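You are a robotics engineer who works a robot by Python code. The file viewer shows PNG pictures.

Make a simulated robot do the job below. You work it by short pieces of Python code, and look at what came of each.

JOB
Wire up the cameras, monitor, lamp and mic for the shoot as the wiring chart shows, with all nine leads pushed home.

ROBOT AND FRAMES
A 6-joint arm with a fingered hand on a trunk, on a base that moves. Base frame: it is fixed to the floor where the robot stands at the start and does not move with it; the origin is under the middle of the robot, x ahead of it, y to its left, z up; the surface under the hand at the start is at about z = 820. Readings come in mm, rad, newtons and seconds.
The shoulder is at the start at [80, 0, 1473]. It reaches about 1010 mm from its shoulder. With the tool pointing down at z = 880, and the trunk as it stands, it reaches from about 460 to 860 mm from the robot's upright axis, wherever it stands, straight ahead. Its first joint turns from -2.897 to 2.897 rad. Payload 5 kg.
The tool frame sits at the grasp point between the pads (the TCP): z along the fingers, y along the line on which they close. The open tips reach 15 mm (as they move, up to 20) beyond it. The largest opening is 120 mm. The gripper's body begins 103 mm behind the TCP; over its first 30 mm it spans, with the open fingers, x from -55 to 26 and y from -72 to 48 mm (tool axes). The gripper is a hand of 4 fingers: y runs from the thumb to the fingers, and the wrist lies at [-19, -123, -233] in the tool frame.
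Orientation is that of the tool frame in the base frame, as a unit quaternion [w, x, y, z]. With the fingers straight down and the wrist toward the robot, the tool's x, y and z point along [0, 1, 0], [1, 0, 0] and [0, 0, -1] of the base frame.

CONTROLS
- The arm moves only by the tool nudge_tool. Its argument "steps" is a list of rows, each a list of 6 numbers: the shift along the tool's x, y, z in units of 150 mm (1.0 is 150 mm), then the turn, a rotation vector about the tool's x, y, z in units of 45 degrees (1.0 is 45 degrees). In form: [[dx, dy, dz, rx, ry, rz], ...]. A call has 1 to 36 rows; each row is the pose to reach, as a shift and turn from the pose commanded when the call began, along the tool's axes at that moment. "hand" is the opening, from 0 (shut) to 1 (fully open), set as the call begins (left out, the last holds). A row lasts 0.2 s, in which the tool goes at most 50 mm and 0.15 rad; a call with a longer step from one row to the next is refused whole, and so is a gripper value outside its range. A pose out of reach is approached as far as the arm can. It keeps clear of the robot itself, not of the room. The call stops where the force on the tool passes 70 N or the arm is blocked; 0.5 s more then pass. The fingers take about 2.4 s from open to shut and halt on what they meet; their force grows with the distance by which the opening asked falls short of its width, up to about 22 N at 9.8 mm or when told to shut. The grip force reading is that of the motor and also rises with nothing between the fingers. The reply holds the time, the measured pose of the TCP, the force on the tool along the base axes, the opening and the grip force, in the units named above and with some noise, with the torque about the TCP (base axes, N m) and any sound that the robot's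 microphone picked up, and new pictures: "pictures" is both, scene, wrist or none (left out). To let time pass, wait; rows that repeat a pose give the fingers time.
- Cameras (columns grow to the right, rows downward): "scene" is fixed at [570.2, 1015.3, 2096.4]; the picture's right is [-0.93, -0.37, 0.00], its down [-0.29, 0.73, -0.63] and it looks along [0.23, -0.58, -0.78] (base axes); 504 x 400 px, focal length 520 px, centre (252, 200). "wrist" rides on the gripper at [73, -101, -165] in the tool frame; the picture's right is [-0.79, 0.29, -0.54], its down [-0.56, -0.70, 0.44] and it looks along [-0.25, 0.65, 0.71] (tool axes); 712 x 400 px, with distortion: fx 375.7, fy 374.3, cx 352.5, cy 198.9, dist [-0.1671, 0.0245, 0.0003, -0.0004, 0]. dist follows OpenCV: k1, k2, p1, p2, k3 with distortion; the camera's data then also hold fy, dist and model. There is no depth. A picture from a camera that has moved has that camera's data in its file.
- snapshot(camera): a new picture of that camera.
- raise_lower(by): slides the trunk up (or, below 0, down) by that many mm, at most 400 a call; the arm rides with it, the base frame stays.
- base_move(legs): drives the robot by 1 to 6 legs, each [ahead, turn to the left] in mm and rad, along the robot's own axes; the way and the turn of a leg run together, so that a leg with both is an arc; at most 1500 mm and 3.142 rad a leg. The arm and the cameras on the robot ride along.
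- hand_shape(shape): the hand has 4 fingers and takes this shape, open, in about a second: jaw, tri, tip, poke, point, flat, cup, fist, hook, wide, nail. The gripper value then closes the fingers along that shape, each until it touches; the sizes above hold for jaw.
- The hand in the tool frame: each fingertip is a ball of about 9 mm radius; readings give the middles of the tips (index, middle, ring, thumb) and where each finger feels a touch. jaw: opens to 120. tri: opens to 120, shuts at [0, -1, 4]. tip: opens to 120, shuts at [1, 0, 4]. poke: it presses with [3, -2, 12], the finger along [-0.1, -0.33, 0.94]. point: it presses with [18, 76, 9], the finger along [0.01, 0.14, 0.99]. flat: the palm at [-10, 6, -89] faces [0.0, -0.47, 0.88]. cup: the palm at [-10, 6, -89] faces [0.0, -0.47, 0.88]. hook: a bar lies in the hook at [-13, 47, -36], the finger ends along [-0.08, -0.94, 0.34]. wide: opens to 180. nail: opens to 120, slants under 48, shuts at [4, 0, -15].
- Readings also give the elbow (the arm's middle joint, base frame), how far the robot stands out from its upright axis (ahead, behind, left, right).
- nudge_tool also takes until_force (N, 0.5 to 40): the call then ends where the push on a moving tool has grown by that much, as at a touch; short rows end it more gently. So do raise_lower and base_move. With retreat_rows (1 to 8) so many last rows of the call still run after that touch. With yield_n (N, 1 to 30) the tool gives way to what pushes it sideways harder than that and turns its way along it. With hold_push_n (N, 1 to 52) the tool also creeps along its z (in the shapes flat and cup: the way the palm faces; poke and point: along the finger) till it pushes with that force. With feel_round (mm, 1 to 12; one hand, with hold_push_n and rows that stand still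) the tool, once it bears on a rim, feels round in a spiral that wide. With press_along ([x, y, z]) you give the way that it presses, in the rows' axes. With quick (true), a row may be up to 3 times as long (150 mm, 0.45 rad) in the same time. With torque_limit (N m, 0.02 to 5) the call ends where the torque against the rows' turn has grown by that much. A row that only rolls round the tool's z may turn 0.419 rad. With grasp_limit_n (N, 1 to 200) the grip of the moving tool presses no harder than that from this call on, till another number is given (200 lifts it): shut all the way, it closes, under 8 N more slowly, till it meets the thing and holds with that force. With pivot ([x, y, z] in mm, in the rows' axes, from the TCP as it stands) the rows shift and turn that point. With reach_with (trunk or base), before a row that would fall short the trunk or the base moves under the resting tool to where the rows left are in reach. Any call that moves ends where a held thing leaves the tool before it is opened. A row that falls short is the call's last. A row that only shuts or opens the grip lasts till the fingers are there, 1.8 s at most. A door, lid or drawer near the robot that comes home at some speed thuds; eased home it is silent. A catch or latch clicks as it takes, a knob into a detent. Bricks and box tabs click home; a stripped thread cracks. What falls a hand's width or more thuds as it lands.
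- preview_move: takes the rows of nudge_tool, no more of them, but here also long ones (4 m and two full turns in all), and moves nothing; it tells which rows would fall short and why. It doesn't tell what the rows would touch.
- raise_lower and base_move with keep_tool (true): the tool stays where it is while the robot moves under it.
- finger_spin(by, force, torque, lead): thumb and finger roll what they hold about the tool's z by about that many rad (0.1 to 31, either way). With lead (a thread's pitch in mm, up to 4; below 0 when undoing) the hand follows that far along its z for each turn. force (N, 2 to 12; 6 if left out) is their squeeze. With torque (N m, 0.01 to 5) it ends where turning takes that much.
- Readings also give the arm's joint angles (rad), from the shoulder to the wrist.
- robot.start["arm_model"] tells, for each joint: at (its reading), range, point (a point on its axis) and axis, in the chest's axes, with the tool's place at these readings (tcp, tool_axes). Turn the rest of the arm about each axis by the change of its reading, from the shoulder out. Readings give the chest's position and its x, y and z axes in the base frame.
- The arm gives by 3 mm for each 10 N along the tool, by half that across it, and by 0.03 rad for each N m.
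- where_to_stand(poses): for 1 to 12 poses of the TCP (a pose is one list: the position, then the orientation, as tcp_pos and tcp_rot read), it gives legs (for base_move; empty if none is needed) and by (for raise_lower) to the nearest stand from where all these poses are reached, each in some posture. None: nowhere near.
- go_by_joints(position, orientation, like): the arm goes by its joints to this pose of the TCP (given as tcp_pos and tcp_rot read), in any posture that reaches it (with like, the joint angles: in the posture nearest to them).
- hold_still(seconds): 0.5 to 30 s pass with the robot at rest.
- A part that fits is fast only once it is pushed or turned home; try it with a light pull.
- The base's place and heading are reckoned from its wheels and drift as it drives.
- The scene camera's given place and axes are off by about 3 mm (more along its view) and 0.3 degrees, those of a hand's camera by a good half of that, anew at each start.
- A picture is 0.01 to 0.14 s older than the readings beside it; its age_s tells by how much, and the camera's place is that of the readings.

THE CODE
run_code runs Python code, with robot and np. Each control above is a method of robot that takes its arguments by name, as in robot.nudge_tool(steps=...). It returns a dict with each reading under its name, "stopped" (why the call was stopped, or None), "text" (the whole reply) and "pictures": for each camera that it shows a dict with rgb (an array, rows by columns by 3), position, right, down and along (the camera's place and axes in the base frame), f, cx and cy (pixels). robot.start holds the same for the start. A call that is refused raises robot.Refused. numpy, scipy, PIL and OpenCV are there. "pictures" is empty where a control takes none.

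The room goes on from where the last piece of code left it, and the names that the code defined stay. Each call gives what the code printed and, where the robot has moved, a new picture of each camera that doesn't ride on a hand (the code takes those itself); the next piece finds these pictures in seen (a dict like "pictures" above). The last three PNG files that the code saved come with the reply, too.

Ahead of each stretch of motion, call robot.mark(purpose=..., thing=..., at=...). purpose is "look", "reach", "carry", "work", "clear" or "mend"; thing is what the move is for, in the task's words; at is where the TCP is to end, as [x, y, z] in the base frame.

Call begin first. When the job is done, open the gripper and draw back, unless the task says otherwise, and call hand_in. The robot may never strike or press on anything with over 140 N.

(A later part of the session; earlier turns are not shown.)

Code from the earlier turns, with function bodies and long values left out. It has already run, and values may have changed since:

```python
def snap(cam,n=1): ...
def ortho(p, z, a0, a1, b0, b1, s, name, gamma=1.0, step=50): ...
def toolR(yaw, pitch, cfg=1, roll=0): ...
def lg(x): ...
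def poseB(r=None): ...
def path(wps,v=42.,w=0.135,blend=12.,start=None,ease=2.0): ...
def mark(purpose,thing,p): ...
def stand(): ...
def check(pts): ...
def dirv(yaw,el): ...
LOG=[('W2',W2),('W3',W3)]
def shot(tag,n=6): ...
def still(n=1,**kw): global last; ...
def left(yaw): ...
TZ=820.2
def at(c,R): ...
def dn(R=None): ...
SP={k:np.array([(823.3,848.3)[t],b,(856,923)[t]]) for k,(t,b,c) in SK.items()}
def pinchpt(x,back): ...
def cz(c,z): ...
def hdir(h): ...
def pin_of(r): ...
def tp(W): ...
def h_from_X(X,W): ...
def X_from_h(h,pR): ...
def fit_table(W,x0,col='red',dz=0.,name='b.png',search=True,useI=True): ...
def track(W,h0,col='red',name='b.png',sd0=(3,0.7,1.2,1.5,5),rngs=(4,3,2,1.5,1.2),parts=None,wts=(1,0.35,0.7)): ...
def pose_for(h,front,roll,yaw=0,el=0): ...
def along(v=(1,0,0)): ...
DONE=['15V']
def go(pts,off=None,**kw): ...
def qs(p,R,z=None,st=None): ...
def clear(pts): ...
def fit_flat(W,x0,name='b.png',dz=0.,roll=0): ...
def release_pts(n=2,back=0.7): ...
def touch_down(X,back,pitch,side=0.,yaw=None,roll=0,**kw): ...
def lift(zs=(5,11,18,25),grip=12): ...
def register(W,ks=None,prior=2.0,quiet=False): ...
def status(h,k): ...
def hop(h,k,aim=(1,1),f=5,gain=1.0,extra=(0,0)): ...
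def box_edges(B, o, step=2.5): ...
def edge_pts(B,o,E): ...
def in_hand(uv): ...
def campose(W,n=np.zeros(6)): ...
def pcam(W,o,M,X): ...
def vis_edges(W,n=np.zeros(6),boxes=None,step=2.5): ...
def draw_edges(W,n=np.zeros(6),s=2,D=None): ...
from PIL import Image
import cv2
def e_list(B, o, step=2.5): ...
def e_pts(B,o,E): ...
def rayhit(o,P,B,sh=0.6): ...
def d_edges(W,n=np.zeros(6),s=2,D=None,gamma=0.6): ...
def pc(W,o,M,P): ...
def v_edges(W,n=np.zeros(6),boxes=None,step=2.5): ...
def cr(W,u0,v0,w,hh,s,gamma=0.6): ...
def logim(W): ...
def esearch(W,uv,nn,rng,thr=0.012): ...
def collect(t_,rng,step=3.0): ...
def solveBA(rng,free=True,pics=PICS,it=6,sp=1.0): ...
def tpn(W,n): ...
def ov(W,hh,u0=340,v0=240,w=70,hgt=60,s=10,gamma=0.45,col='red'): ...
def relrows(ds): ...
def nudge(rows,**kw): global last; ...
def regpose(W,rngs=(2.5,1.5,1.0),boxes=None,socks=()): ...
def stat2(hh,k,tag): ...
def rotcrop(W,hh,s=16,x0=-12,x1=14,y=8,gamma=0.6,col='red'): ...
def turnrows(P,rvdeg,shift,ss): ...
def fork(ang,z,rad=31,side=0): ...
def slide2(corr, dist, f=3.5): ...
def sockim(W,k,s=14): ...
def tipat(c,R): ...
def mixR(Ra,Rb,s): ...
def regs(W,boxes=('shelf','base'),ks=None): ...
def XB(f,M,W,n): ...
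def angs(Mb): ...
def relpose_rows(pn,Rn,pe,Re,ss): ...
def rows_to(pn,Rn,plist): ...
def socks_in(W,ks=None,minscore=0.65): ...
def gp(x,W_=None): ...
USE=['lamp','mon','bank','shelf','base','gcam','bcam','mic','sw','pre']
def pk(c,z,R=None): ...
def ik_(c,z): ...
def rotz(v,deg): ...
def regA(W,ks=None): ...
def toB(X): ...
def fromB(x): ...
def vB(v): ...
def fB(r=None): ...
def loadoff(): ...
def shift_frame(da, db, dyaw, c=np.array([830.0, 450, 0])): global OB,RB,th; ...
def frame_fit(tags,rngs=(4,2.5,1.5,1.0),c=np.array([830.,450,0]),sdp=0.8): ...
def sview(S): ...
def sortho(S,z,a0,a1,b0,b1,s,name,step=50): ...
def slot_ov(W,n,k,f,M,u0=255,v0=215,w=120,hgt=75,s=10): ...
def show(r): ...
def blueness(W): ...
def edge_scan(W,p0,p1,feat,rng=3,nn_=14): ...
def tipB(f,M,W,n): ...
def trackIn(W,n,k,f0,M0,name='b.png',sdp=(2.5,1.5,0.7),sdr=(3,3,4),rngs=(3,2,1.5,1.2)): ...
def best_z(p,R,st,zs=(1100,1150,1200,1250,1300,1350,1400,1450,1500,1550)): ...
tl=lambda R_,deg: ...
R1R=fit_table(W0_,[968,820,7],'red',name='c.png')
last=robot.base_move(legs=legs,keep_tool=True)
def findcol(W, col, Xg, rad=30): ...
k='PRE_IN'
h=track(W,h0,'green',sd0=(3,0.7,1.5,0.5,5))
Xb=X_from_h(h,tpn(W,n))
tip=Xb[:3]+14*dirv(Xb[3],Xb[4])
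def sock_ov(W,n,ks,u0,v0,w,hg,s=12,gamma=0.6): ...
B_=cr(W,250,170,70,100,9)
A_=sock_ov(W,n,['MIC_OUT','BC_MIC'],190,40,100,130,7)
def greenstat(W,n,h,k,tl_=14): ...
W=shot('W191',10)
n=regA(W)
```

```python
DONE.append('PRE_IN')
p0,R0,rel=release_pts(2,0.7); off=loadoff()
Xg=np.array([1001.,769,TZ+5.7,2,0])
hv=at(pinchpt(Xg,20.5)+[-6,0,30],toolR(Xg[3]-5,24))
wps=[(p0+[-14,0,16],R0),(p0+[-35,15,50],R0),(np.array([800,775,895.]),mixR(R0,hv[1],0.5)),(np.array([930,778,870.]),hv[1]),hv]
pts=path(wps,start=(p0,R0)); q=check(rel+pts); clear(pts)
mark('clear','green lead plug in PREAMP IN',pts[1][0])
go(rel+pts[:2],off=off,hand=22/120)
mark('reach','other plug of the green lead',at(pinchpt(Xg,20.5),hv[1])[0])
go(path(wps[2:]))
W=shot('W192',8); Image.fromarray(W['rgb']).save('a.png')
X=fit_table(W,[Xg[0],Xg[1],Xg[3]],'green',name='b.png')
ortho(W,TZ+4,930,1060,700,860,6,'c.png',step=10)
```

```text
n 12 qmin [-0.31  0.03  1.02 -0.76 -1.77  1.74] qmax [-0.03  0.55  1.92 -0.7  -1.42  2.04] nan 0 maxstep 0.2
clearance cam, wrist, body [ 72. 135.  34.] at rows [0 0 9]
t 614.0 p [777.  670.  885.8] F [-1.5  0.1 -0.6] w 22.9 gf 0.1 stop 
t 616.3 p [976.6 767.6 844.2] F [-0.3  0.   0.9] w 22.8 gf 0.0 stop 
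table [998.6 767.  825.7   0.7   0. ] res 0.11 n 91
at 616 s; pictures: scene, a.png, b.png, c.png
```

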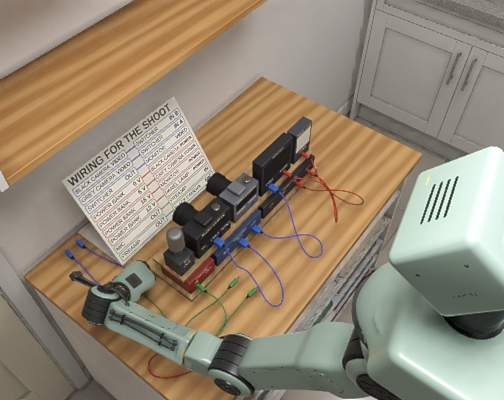

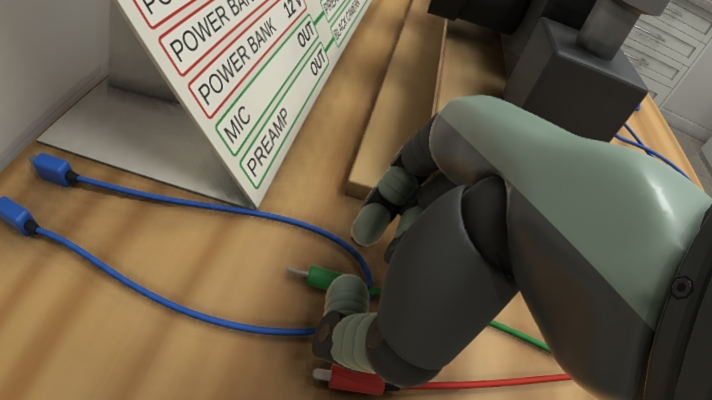

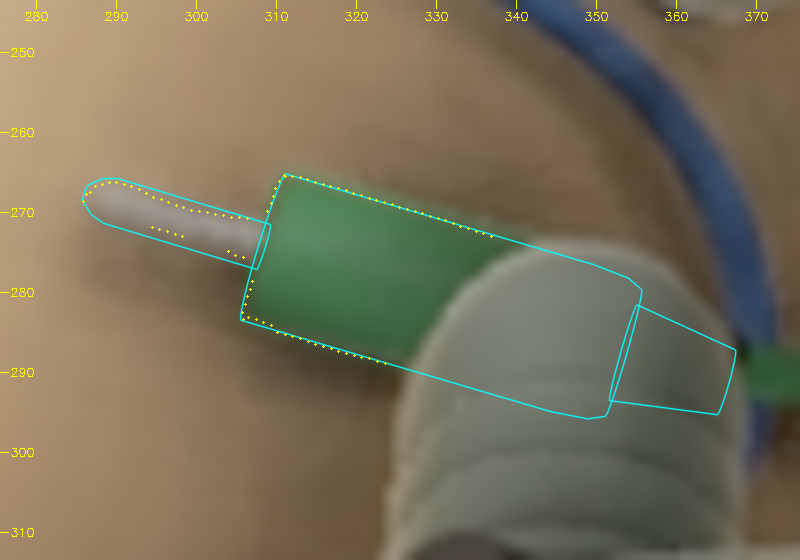

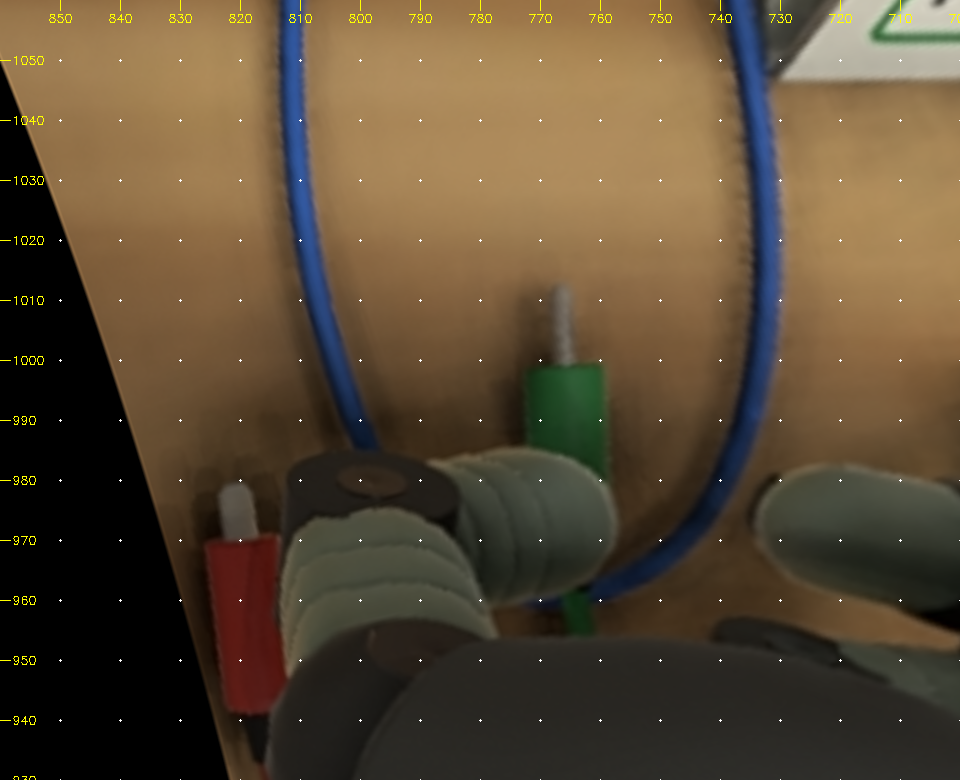

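```python
touch_down(X,19.5,24,0,X[3]-5,hand=19/120)
def grip_round(X,col,tag):
    still(2,hand=0,grasp_limit_n=5,hold_push_n=3,press_along=dn())
    still(3,hand=0,grasp_limit_n=15,hold_push_n=3,press_along=dn())
    W=shot(tag,10); p,R=tp(W); pin=pin_of(last); c=p+R@pin; X=np.array(X,float).copy()
    X[:2]+=left(X[3])[:2]*((c-X[:3])@left(X[3]))
    X3=fit_table(W,[X[0],X[1],X[3]],col,dz=0.5,name='b.png'); h0=h_from_X(X3,W); s=(pin-h0[:3])@hdir(h0)
    print('h',h0.round(1),'back',round(-s,1),'axis-pin',(h0[:3]+s*hdir(h0)-pin).round(1))
    Image.fromarray(cr(W,260,170,180,150,6,0.5)).save('a.png'); return h0
h0=grip_round(X,'green','W193')
```

```text
t 618.6 p [982.3 765.  815.5] F [-0.1  0.8  1.7] w 19.6 gf 0.0 stop stopped in row 9: the force on the
pinch [978.7 764.7 830.7] aim [979.1 766.7 825.7] tips z [10.3, 10.8]
t 620.2 p [982.7 765.7 814.7] F [-0.  -0.2  2.4] w 5.9 gf 4.5 stop 
   | mean F [-0.2 -0.   2.4]
   | touch: [[2.6, 4.3, -13.1], -, -, [4.3, -6.9, -12.0]]
t 621.2 p [982.7 765.9 814.8] F [-1.   0.8  2.8] w 4.0 gf 15.3 stop 
   | mean F [0.  0.8 2.8]
   | touch: [[3.6, 4.4, -12.4], -, -, [4.9, -7.6, -11.1]]
table [995.6 767.7 826.2   1.7   0. ] res 0.2 n 108
h [16.3 -2.8 -5.2 -5.9 24.2] back 15.7 axis-pin [-1.8  0.1  4.1]
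at 621 s; pictures: scene, b.png, a.png
```

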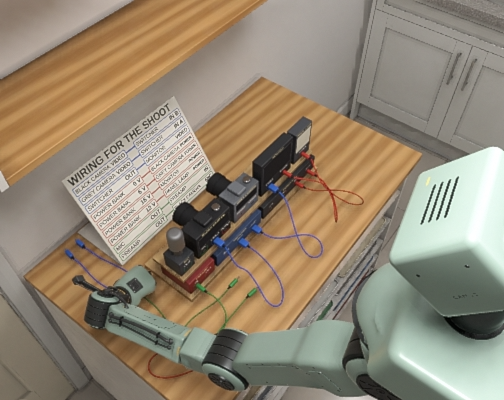

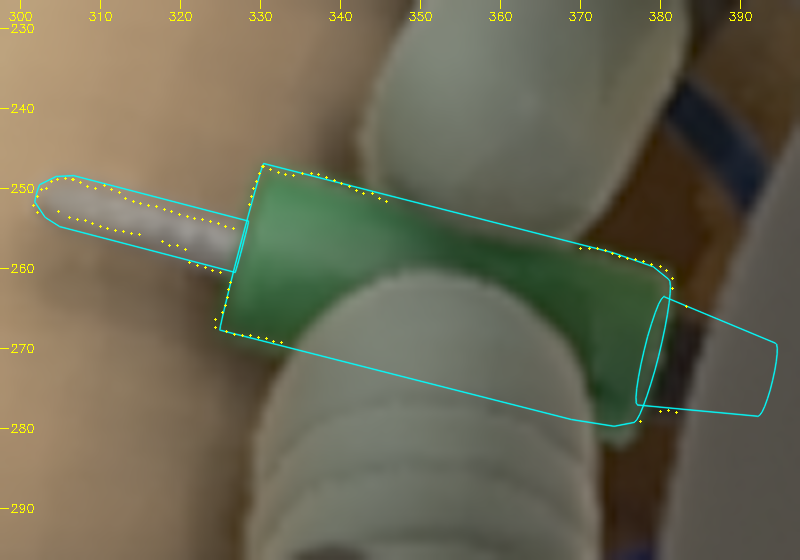

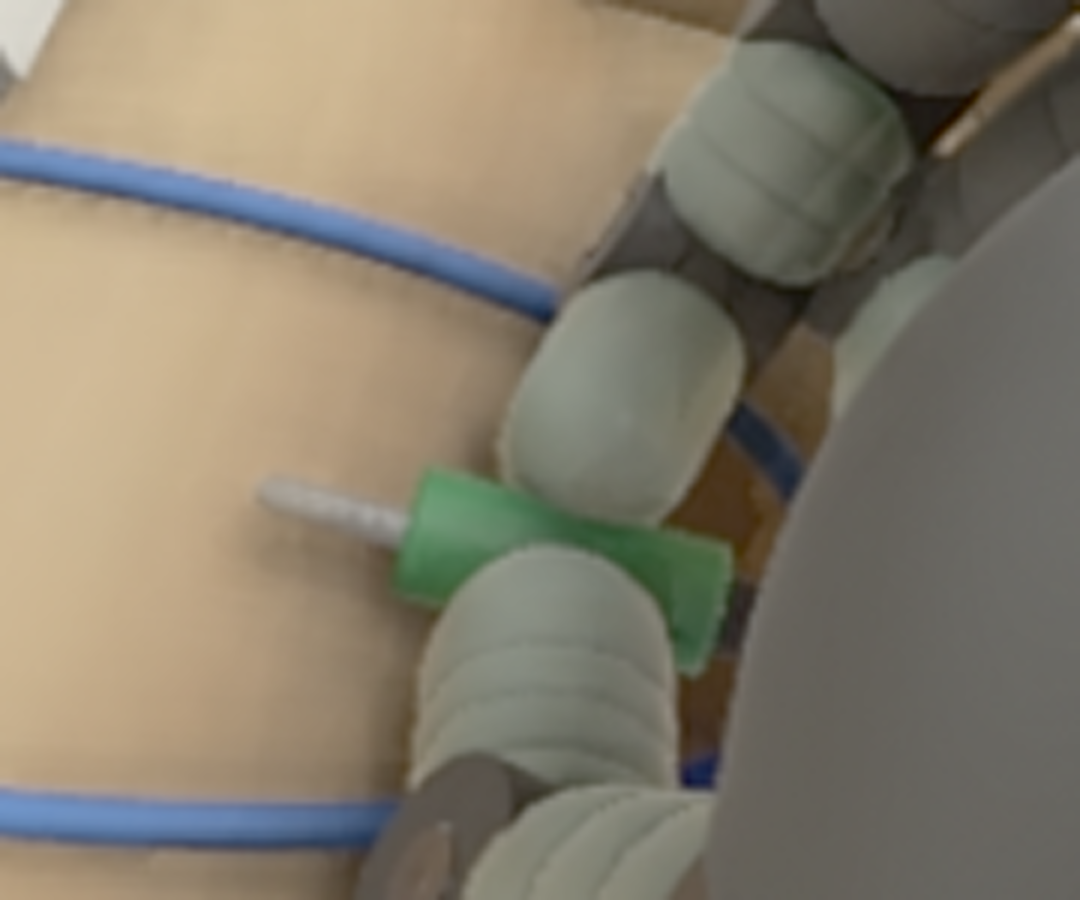

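```python
k='MIC_OUT'; p,R=poseB()
pe,Re=pose_for(h0,SP[k]+[-27,0,1],0)
wps=[(p+[-6,4,52],R),(np.array([830,778,925.]),tl(R,5)),(pe+[-32,50,12],tl(Re,5)),(pe+[-16,0,2],Re),(pe,Re)]
pts=lift()+path(wps,start=lift()[-1],v=40); q=check(pts); clear(pts)
mark('carry','green lead plug to MIC OUT',pose_for(h0,SP[k],0)[0])
go(pts)
W=shot('W194',10); Image.fromarray(W['rgb']).save('a.png')
n=regA(W); h=track(W,h0,'green',sd0=(3,0.7,1.5,0.5,5)); t_=greenstat(W,n,h,k)
o,Mc=campose(W,n); uv=pc(W,o,Mc,SP[k][None])[0]
Image.fromarray(sock_ov(W,n,[k],int(uv[0])-25,int(uv[1])-30,80,60,12)).save('c.png')
```

```text
n 14 qmin [-0.3   0.03  0.9  -0.79 -1.74  1.67] qmax [-0.03  0.58  2.   -0.7  -1.36  2.12] nan 0 maxstep 0.2
clearance cam, wrist, body [104. 148.  35.] at rows [13 13  3]
t 624.5 p [809.5 651.9 911.8] F [-0.3  1.   0.3] w 2.6 gf 6.7 stop 
   | touch: [[2.6, 2.8, -10.2], -, -, [3.2, -6.9, -11.2]]
reg [-1.2  1.7 -1.   2.2  4.8  1.9] sd [0.05 0.08 0.13] 0.3 524 []
held [16.2 -2.9 -4.6 -5.9 19.4] res 0.19 | back 14.7 axis-pin [-2.1 -0.1  6. ] | bench [822.6 653.5 922.5   0.    4.5]
front [-27.46  -1.25  -2.26] tip [-13.5   -1.22  -1.24] [0.1 4.2]
at 624 s; pictures: scene, a.png, b.png, c.png
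```

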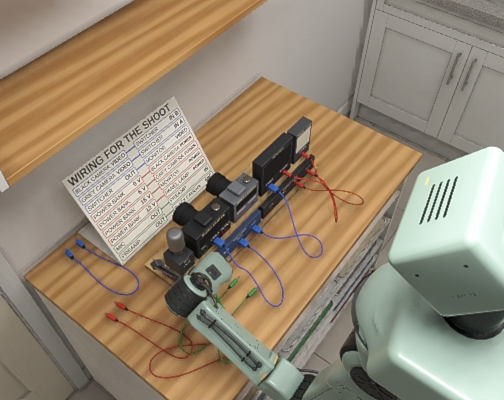

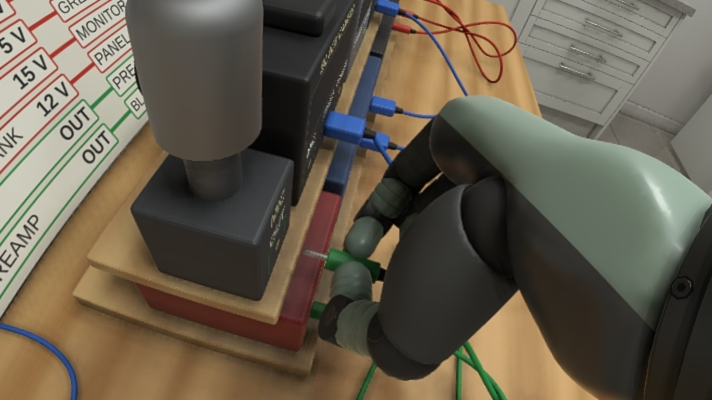

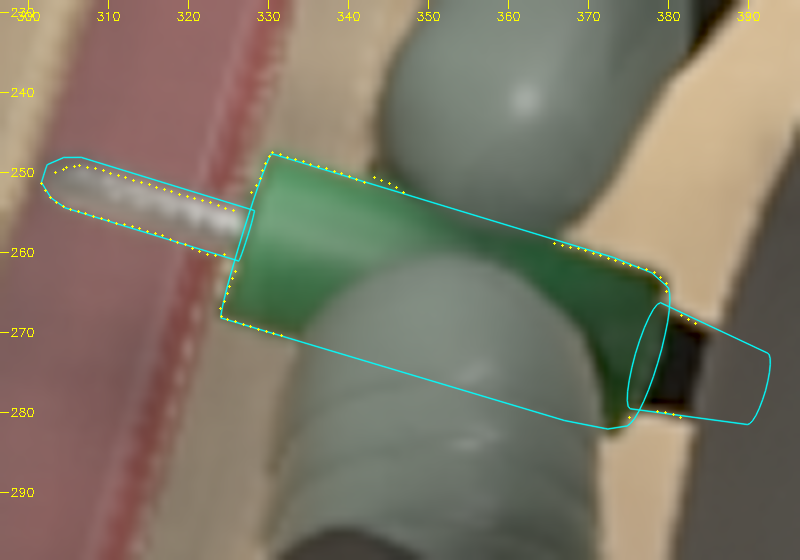

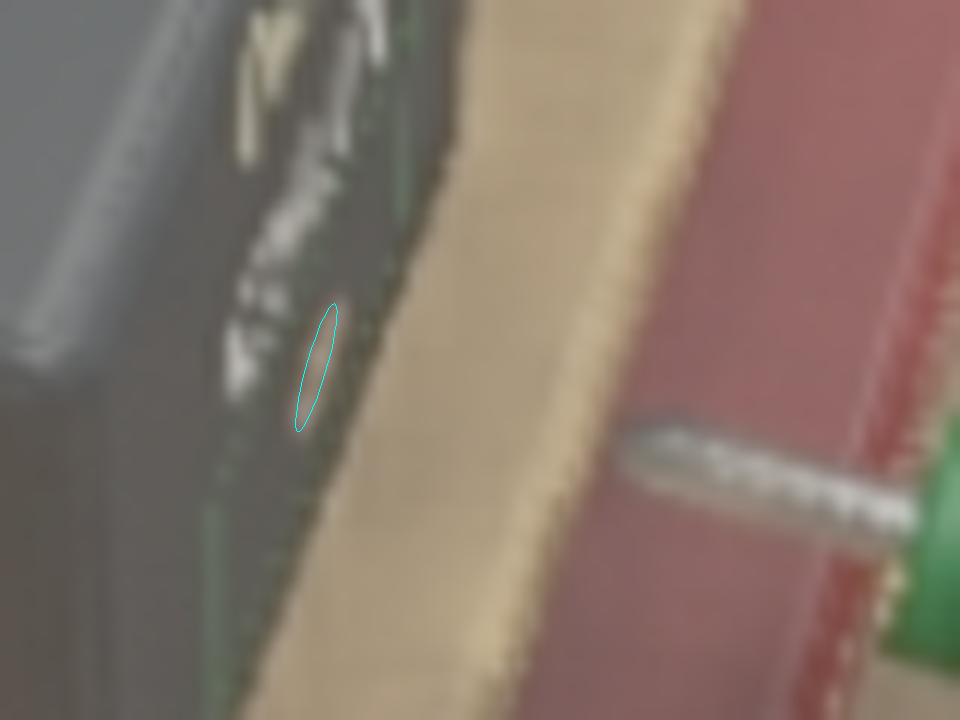

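```python
mark('work','green lead plug into MIC OUT',poseB()[0]+[27,1.2,1.5])
slide2((1.2,1.2),18.5)
W=shot('W195',10); n=regA(W)
t_=greenstat(W,n,h,k)
Image.fromarray(np.hstack([sock_ov(W,n,[k],285,220,70,60,9),ov(W,h,285,220,110,60,9,0.6,'green')])).save('a.png')
```

```text
t 626.0 p [829.  655.6 914.1] F [-2.5 -0.1 -0.4] w 3.0 gf 14.3 stop 
   | touch: [[3.2, 3.7, -10.0], -, -, [3.6, -7.3, -11.0]]
reg [-0.5 -0.2 -1.2 -0.2  1.   0.9] sd [0.07 0.09 0.16] 0.37 419 []
front [-7.18  0.5  -0.17] tip [6.78 0.52 0.91] [0.1 4.4]
at 626 s; pictures: scene, a.png
```

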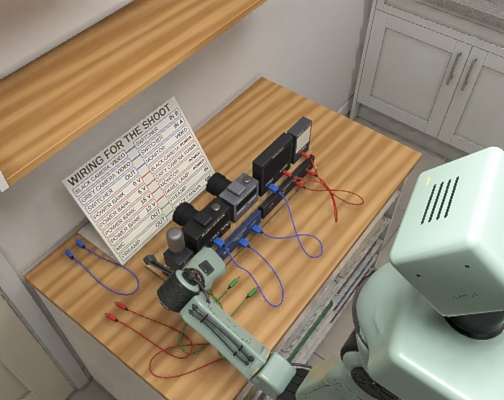

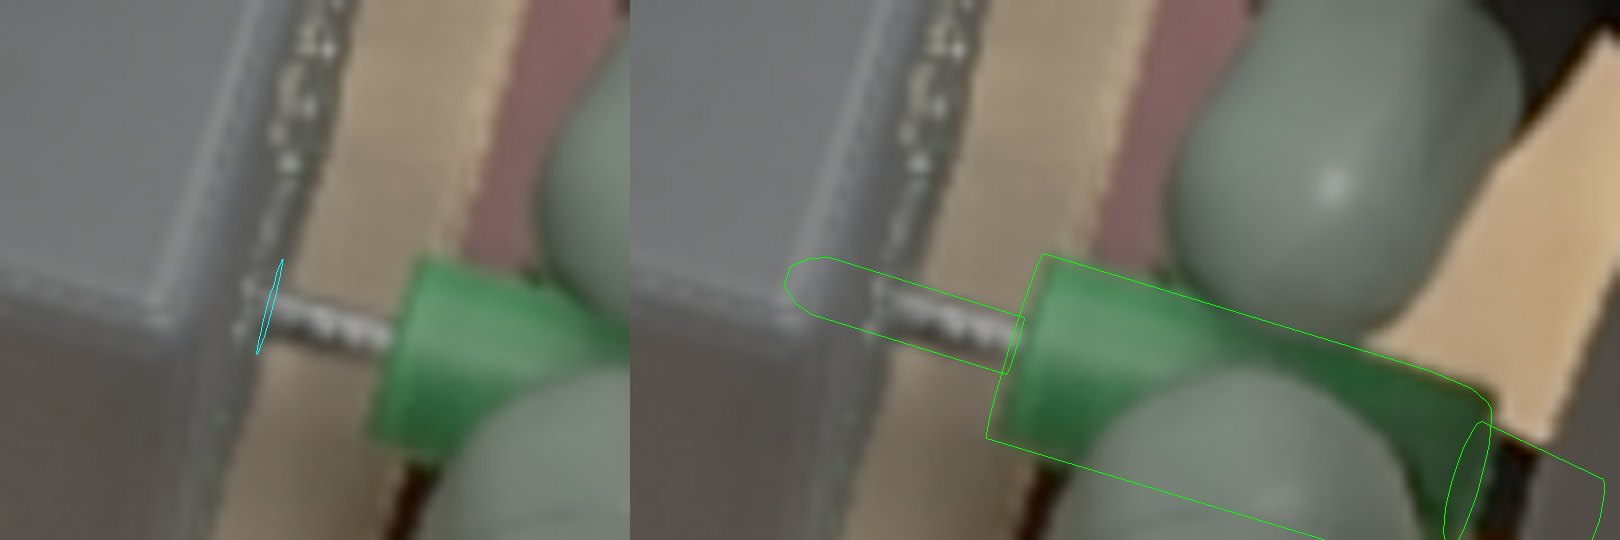

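```python
nudge(relrows([[3,0,0.1],[5,0,0.2],[6,0,0.2],[6,0,0.2],[6,0,0.2]]),hand=0,grasp_limit_n=22,hold_push_n=17,press_along=along())
W=shot('W196',10); n=regA(W)
greenstat(W,n,h,k)
Image.fromarray(np.hstack([sock_ov(W,n,[k],295,220,70,60,9),ov(W,h,295,220,110,60,9,0.6,'green')])).save('a.png')
S=snap('scene',12); sortho(S,TZ+4,560,1240,440,940,1.7,'b.png')
```

```text
t 627.4 p [838.8 655.  916.8] F [-8.5  0.   0.5] w 1.9 gf 21.8 stop 
   | mean F [-8.3  0.  -0.1]
   | touch: [[3.8, 5.1, -6.7], -, -, [1.3, -6.3, -8.9]]
   | heard: snap
reg [-0.3  0.2 -2.5 -0.6  3.6  2.7] sd [0.09 0.11 0.22] 0.63 372 []
front [2.79 0.31 1.27] tip [16.75  0.36  2.33] [0.2 4.3]
at 627 s; pictures: scene, a.png, b.png
```

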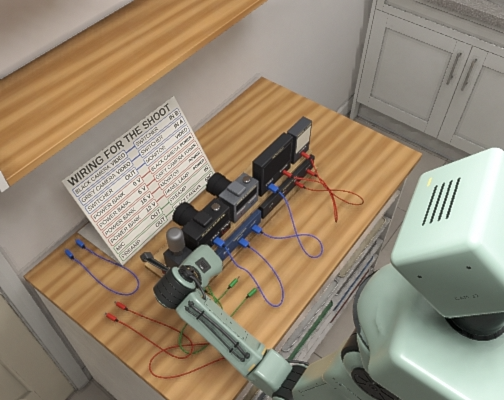

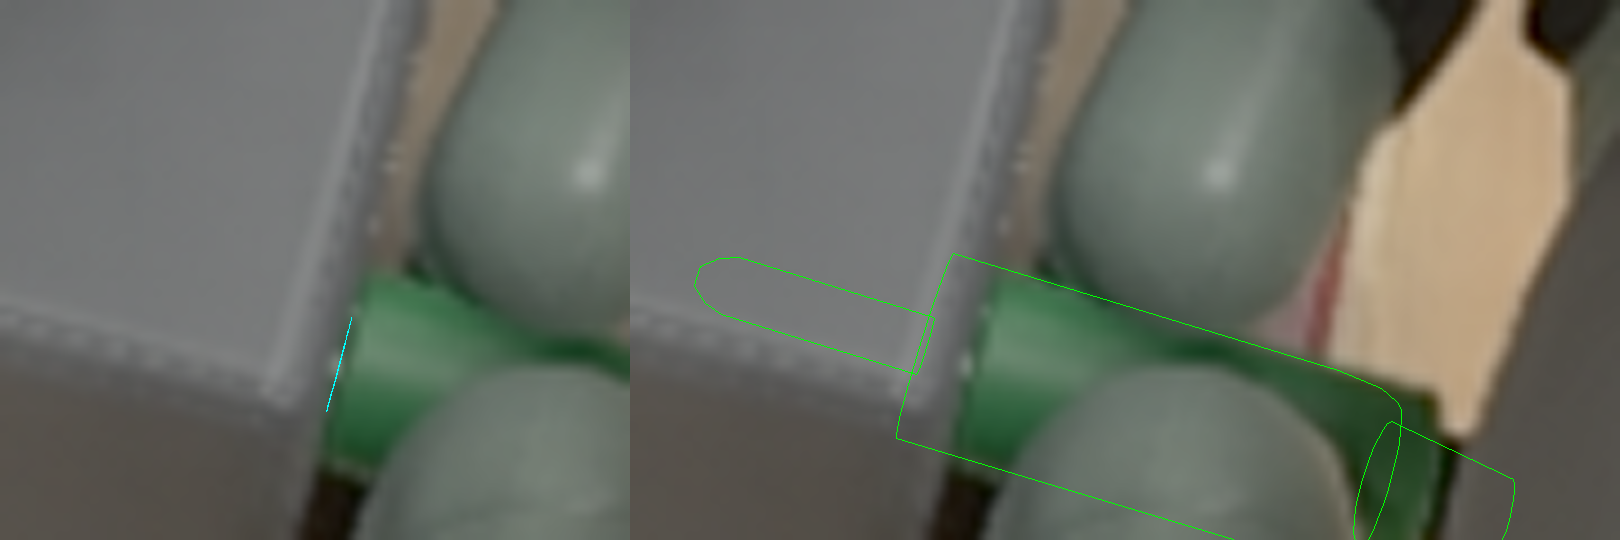

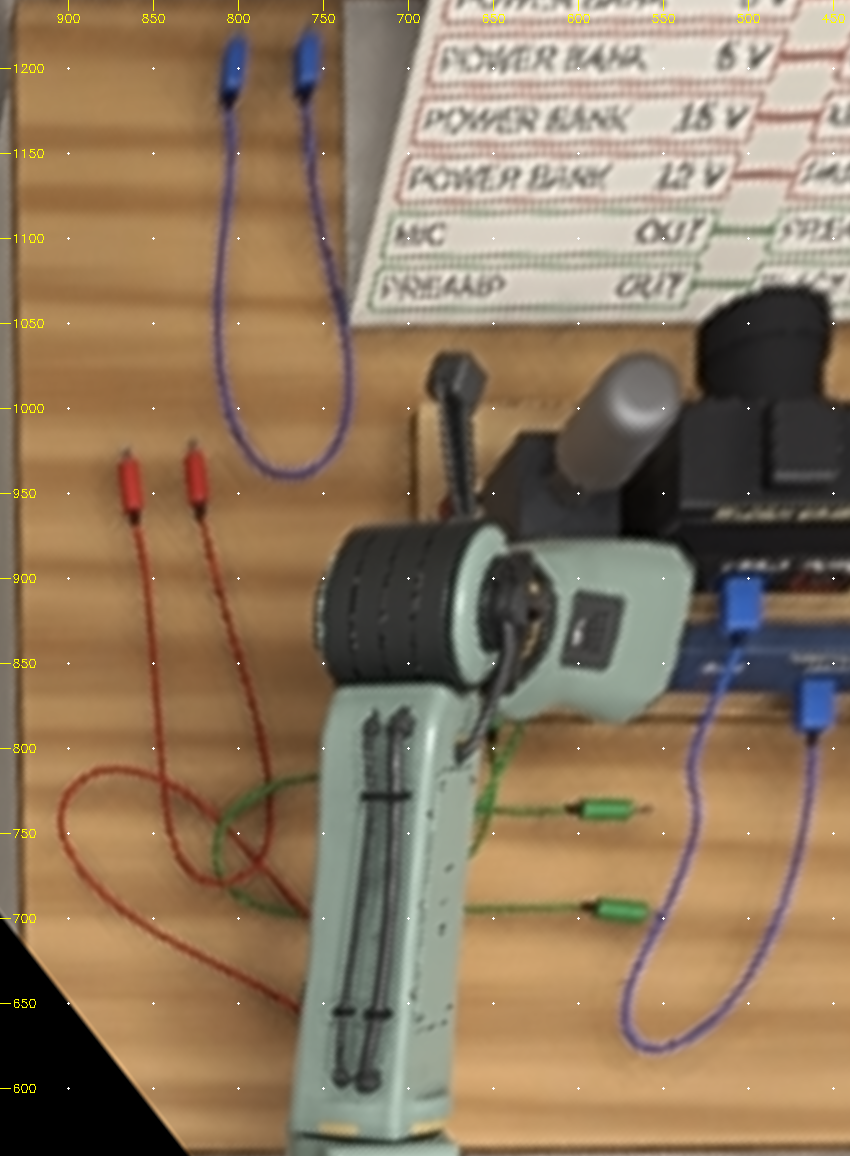

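```python
DONE.append('MIC_OUT')
W2=dict(LOG)['W192']
BL=fit_flat(W2,[1205,800,-5],roll=90,name='a.png'); BR=fit_flat(W2,[1208,757,0],roll=90,name='b.png')
st=stand(); print(st)
for pitch,yaw in ((40,0),(40,-10),(45,0),(45,-10),(50,-5),(24,0)):
    out=None
    for a_ in range(1230,1000,-10):
        Rr=toolR(yaw,pitch); P_=(tipat if pitch>30 else at)([a_,800,TZ+13],Rr)
        ok=[(z_,qs(*P_,z=z_)) for z_ in range(950,1400,50)]; ok=[(z_,q_[0].tolist(),float(q_[1])) for z_,q_ in ok if q_ and q_[1]>0.03]
        if ok: out=(a_,ok[0],ok[-1]); break
    print(pitch,yaw,out)
```

```text
[1204.658  797.989   -4.994   91.244] 0.24 84
flat [1204.1  798.3  829.5   -5.    -0.    90.1] 0.09
[1207.244  756.425    0.728   91.835] 0.23 108
flat [1206.2  756.9  829.5    0.2   -0.9   90.2] 0.13
(np.float64(219.54191457525536), np.float64(767.6757617177011), np.float64(0.8124097852290002), np.float64(1410.5999999999997))
40 0 (1190, (950, [-0.19, 1.4, 0.54, -0.78, -1.44, 1.93], 0.19), (1100, [-0.19, 1.23, 0.45, -0.82, -1.26, 2.11], 0.1))
40 -10 (1160, (950, [-0.23, 1.4, 0.54, -0.86, -1.58, 2.06], 0.19), (1100, [-0.23, 1.23, 0.45, -0.88, -1.42, 2.25], 0.1))
45 0 (1210, (950, [-0.19, 1.42, 0.45, -0.81, -1.32, 2.03], 0.1), (1050, [-0.19, 1.3, 0.41, -0.85, -1.21, 2.16], 0.06))
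45 -10 (1180, (950, [-0.23, 1.42, 0.43, -0.9, -1.47, 2.18], 0.08), (1000, [-0.23, 1.35, 0.45, -0.91, -1.44, 2.22], 0.1))
50 -5 (1210, (950, [-0.21, 1.41, 0.41, -0.91, -1.31, 2.2], 0.06), (1000, [-0.21, 1.35, 0.4, -0.92, -1.27, 2.26], 0.05))
24 0 (1140, (1000, [-0.19, 1.42, 0.4, -0.71, -1.56, 1.83], 0.05), (1050, [-0.19, 1.35, 0.39, -0.72, -1.51, 1.88], 0.04))
at 627 s; pictures: a.png, b.png
```

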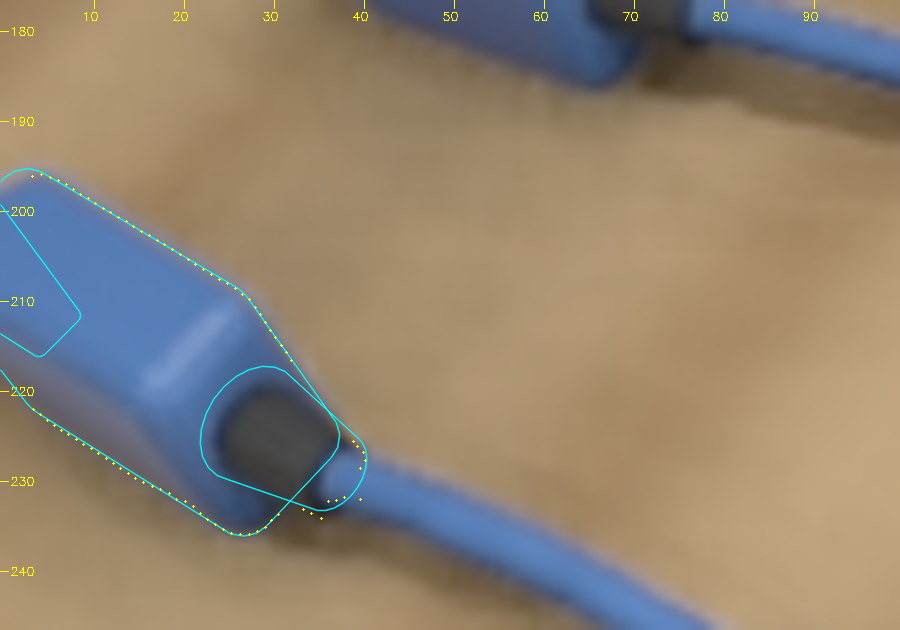

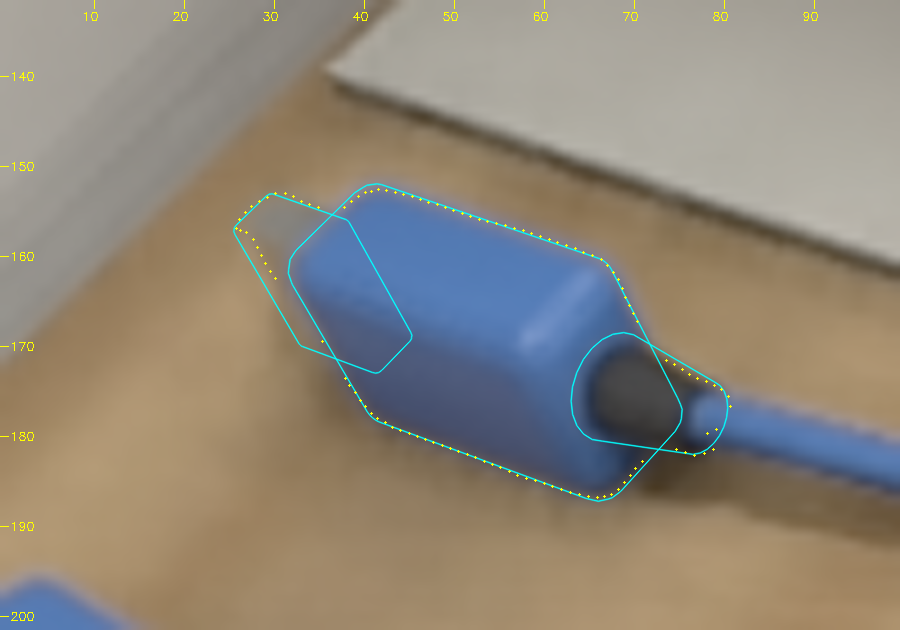

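```python
p0,R0,rel=release_pts(2,0.7); off=loadoff()
col='red'; Xg=R1R.copy()
hv=at(pinchpt(Xg,20.5)+[-6,0,30],toolR(Xg[3]-5,24))
wps=[(p0+[-14,0,16],R0),(p0+[-34,25,36],R0),(np.array([830,800,920.]),mixR(R0,hv[1],0.6)),hv]
pts=path(wps,start=(p0,R0)); q=check(rel+pts); clear(pts)
mark('clear','green lead plug in MIC OUT',pts[1][0])
go(rel+pts[:2],off=off,hand=22/120)
mark('reach','red lead plug (left strip)',at(pinchpt(Xg,20.5),hv[1])[0])
go(path(wps[2:]))
W=shot('W197',8); Image.fromarray(W['rgb']).save('a.png')
X=fit_table(W,[Xg[0],Xg[1],Xg[3]],'red',name='b.png')
S=snap('scene',12); sortho(S,TZ+4,560,900,440,940,2,'c.png')
```

```text
n 12 qmin [-0.33  0.15  1.18 -0.77 -1.8   1.64] qmax [-0.03  0.45  1.95 -0.7  -1.46  1.99] nan 0 maxstep 0.18
clearance cam, wrist, body [113. 141.  35.] at rows [0 0 0]
t 628.7 p [809.5 675.5 944. ] F [-0.9  0.3 -0.1] w 22.9 gf 0.1 stop 
t 630.8 p [944.8 817.4 840.6] F [ 0.1 -0.3  0.7] w 22.3 gf 0.1 stop 
table [969.4 820.8 825.7   7.4   0. ] res 0.12 n 96
at 631 s; pictures: scene, a.png, b.png, c.png
```

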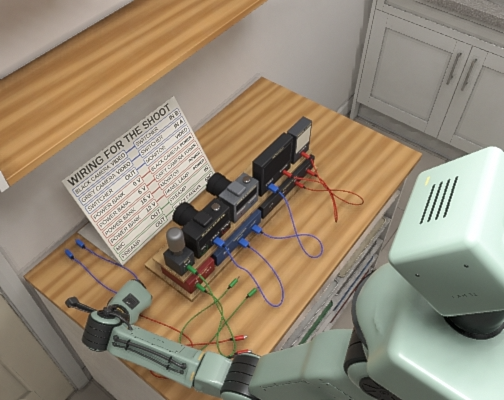

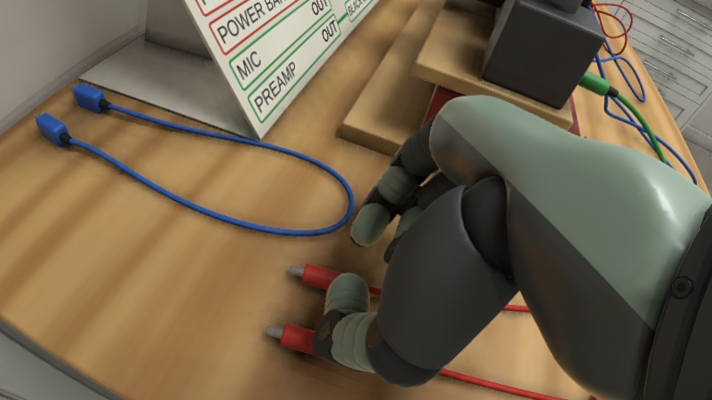

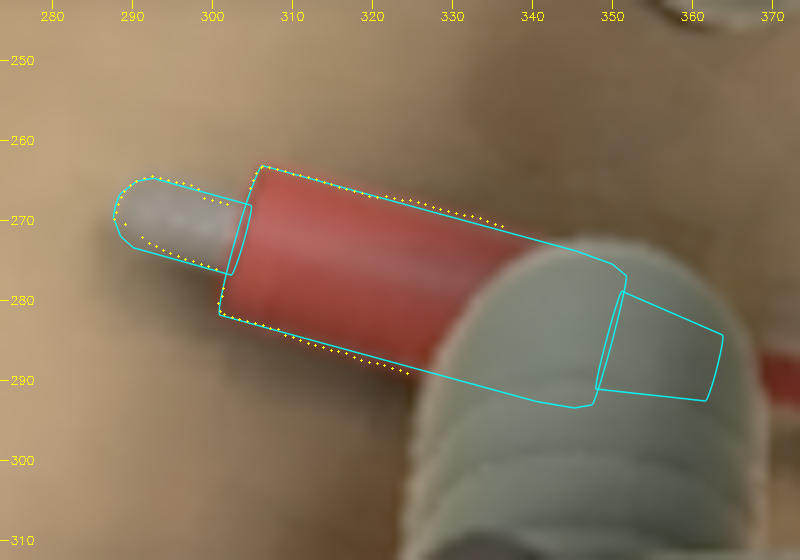

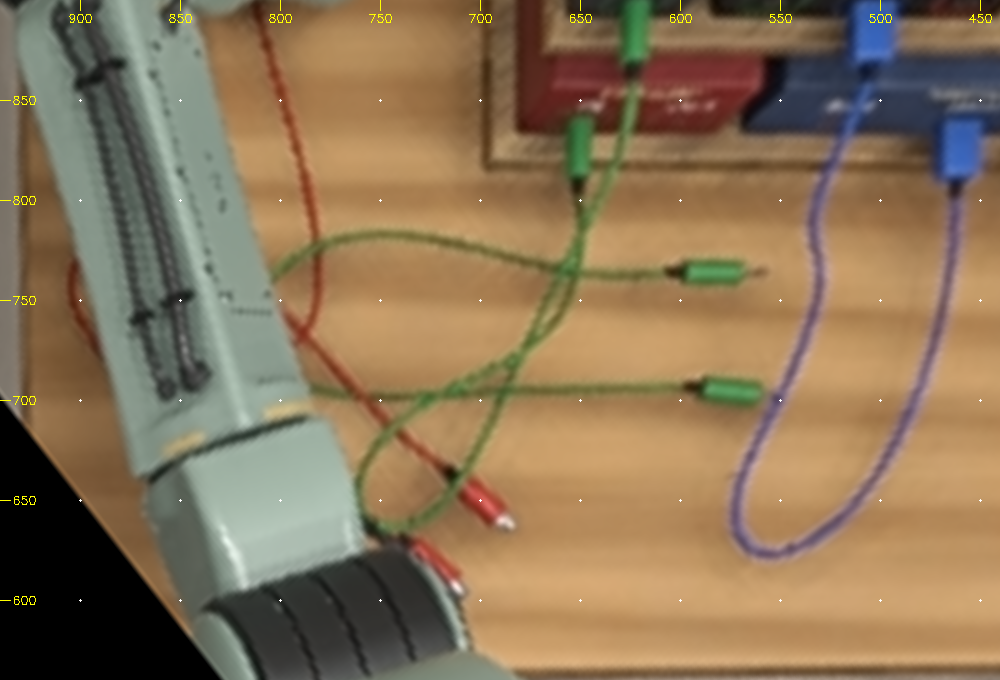

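```python
def sweep_down(X,back,pitch,yaw,sweep,opening,zball=18.5):
    # come down with the plug between the tips, shift sideways by sweep (+ = left), then down to the bench
    c=pinchpt(X,back); Rg=toolR(yaw,pitch); pw,Rw=tp(LOG[-1][1]); p,R=poseB(); c=c+(p-pw); lf=left(yaw); s0=np.sign(sweep)*min(3,abs(sweep))
    pts=path([at(cz(c+lf*s0*0.3,TZ+zball+6),Rg),at(cz(c+lf*s0,TZ+zball),Rg),at(cz(c+lf*sweep*0.85,TZ+zball-0.5),Rg),at(cz(c+lf*sweep,TZ+zball-4),Rg),at(cz(c+lf*sweep,TZ+6),Rg)],v=5,w=0.07,blend=5)
    go(pts,until_force=3,hand=opening/120); p,R=poseB(); pin=p+R@pin_of(last); zz=[float(round((p+R@np.array(last['fingertips'][i]))[2]-TZ,1)) for i in(0,3)]
    print('pinch',pin.round(1),'aim',(c+lf*sweep).round(1),'tips z',zz)
    if np.mean(zz)>13: raise RuntimeError('landed high')
sweep_down(X,21,24,X[3]-5,-17,20)
W=shot('W198',8); Image.fromarray(cr(W,260,170,180,190,5,0.5)).save('c.png')
X2=fit_table(W,[X[0]+1,X[1]-11,X[3]],'red',name='b.png')
```

```text
t 633.4 p [951.1 800.  814.6] F [0.4 0.1 1.1] w 20.4 gf 0.1 stop stopped in row 10: the force on th
   | touch: [-, -, -, [-2.0, -17.9, -7.6]]
pinch [947.7 799.5 831. ] aim [949.3 801.1 825.7] tips z [10.4, 11.2]
table [971.6 807.2 825.7   8.4   0. ] res 0.1 n 149
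at 633 s; pictures: scene, c.png, b.png
```

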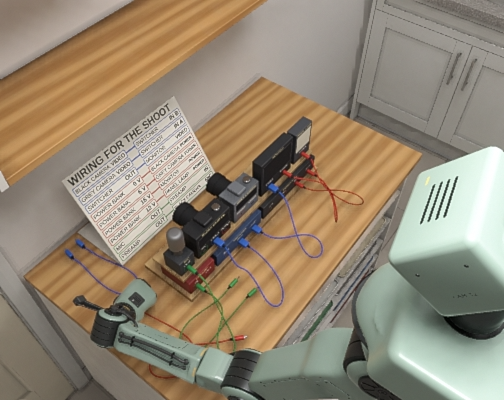

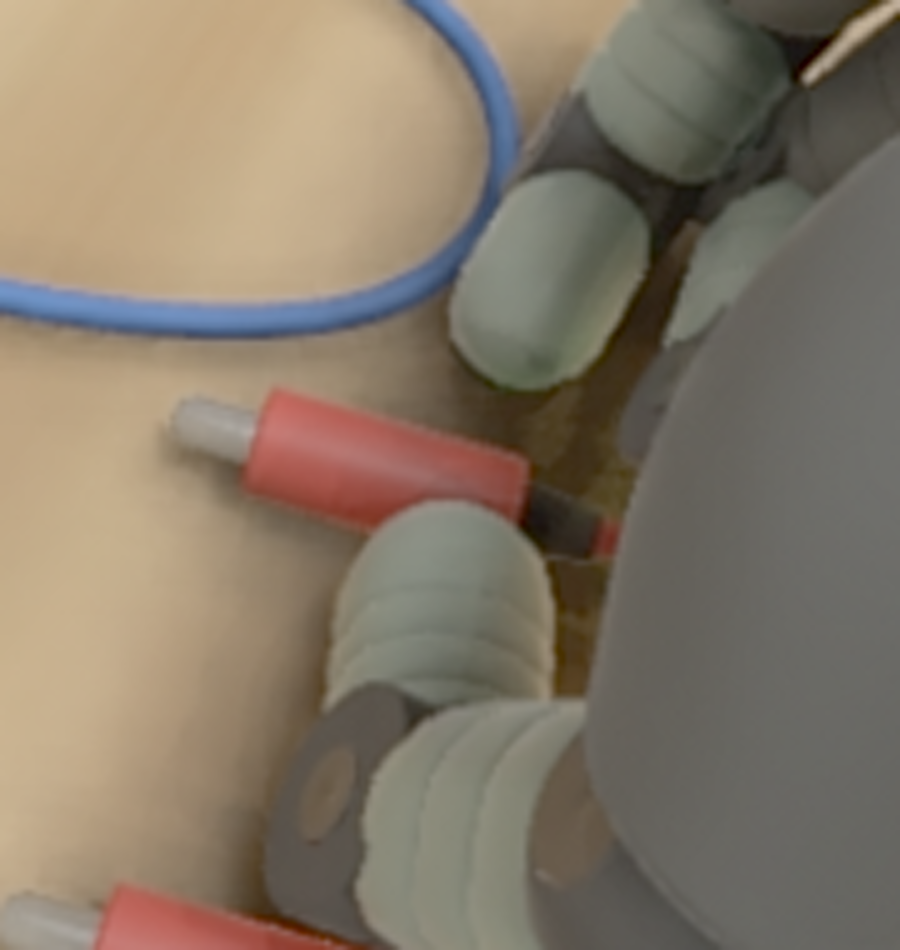

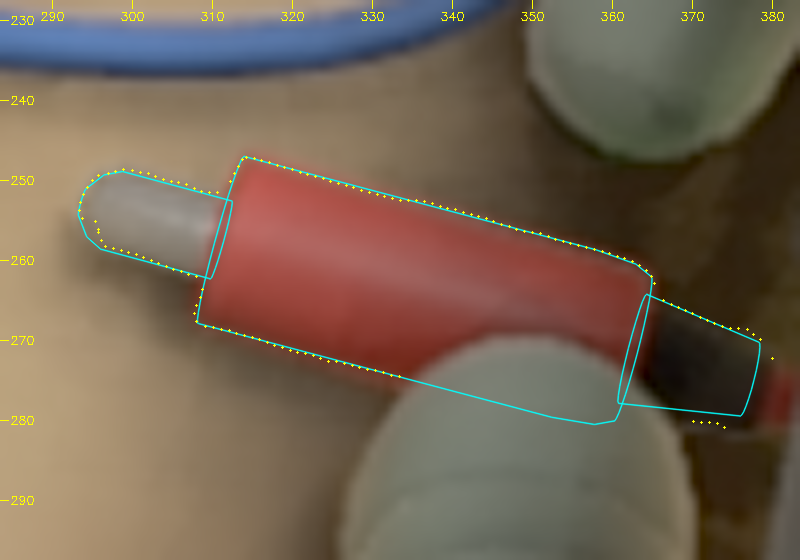

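```python
def grip_round(X,col,tag,fwd=0.):
    d=dirv(X[3],0)*fwd
    nudge(relrows([d,d]),hand=0,grasp_limit_n=5,hold_push_n=3,press_along=dn())
    still(3,hand=0,grasp_limit_n=15,hold_push_n=3,press_along=dn())
    W=shot(tag,10); p,R=tp(W); pin=pin_of(last); c=p+R@pin; X=np.array(X,float).copy()
    X[:2]+=left(X[3])[:2]*((c-X[:3])@left(X[3]))
    X3=fit_table(W,[X[0],X[1],X[3]],col,dz=0.5,name='b.png'); h0=h_from_X(X3,W); s=(pin-h0[:3])@hdir(h0)
    print('h',h0.round(1),'back',round(-s,1),'axis-pin',(h0[:3]+s*hdir(h0)-pin).round(1))
    Image.fromarray(cr(W,260,170,180,150,6,0.5)).save('a.png'); return h0
h0=grip_round(X2,'red','W199',fwd=2.0)
```

```text
t 634.3 p [953.6 799.6 814.9] F [0.3 1.2 3.2] w 6.3 gf 4.6 stop 
   | touch: [[4.4, 3.6, -12.4], -, -, [-0.2, -8.2, -9.4]]
t 635.4 p [954.2 799.8 815. ] F [-0.7  1.5  3.2] w 4.6 gf 15.1 stop 
   | mean F [0.  0.1 2.2]
   | touch: [[5.0, 2.6, -13.1], -, -, [4.4, -7.7, -10.0]]
table [973.9 804.1 826.2   6.8   0. ] res 0.22 n 116
h [22.7 -3.3 -2.1 -4.  24.1] back 22.4 axis-pin [-2.2  0.2  4.9]
at 635 s; pictures: scene, b.png, a.png
```

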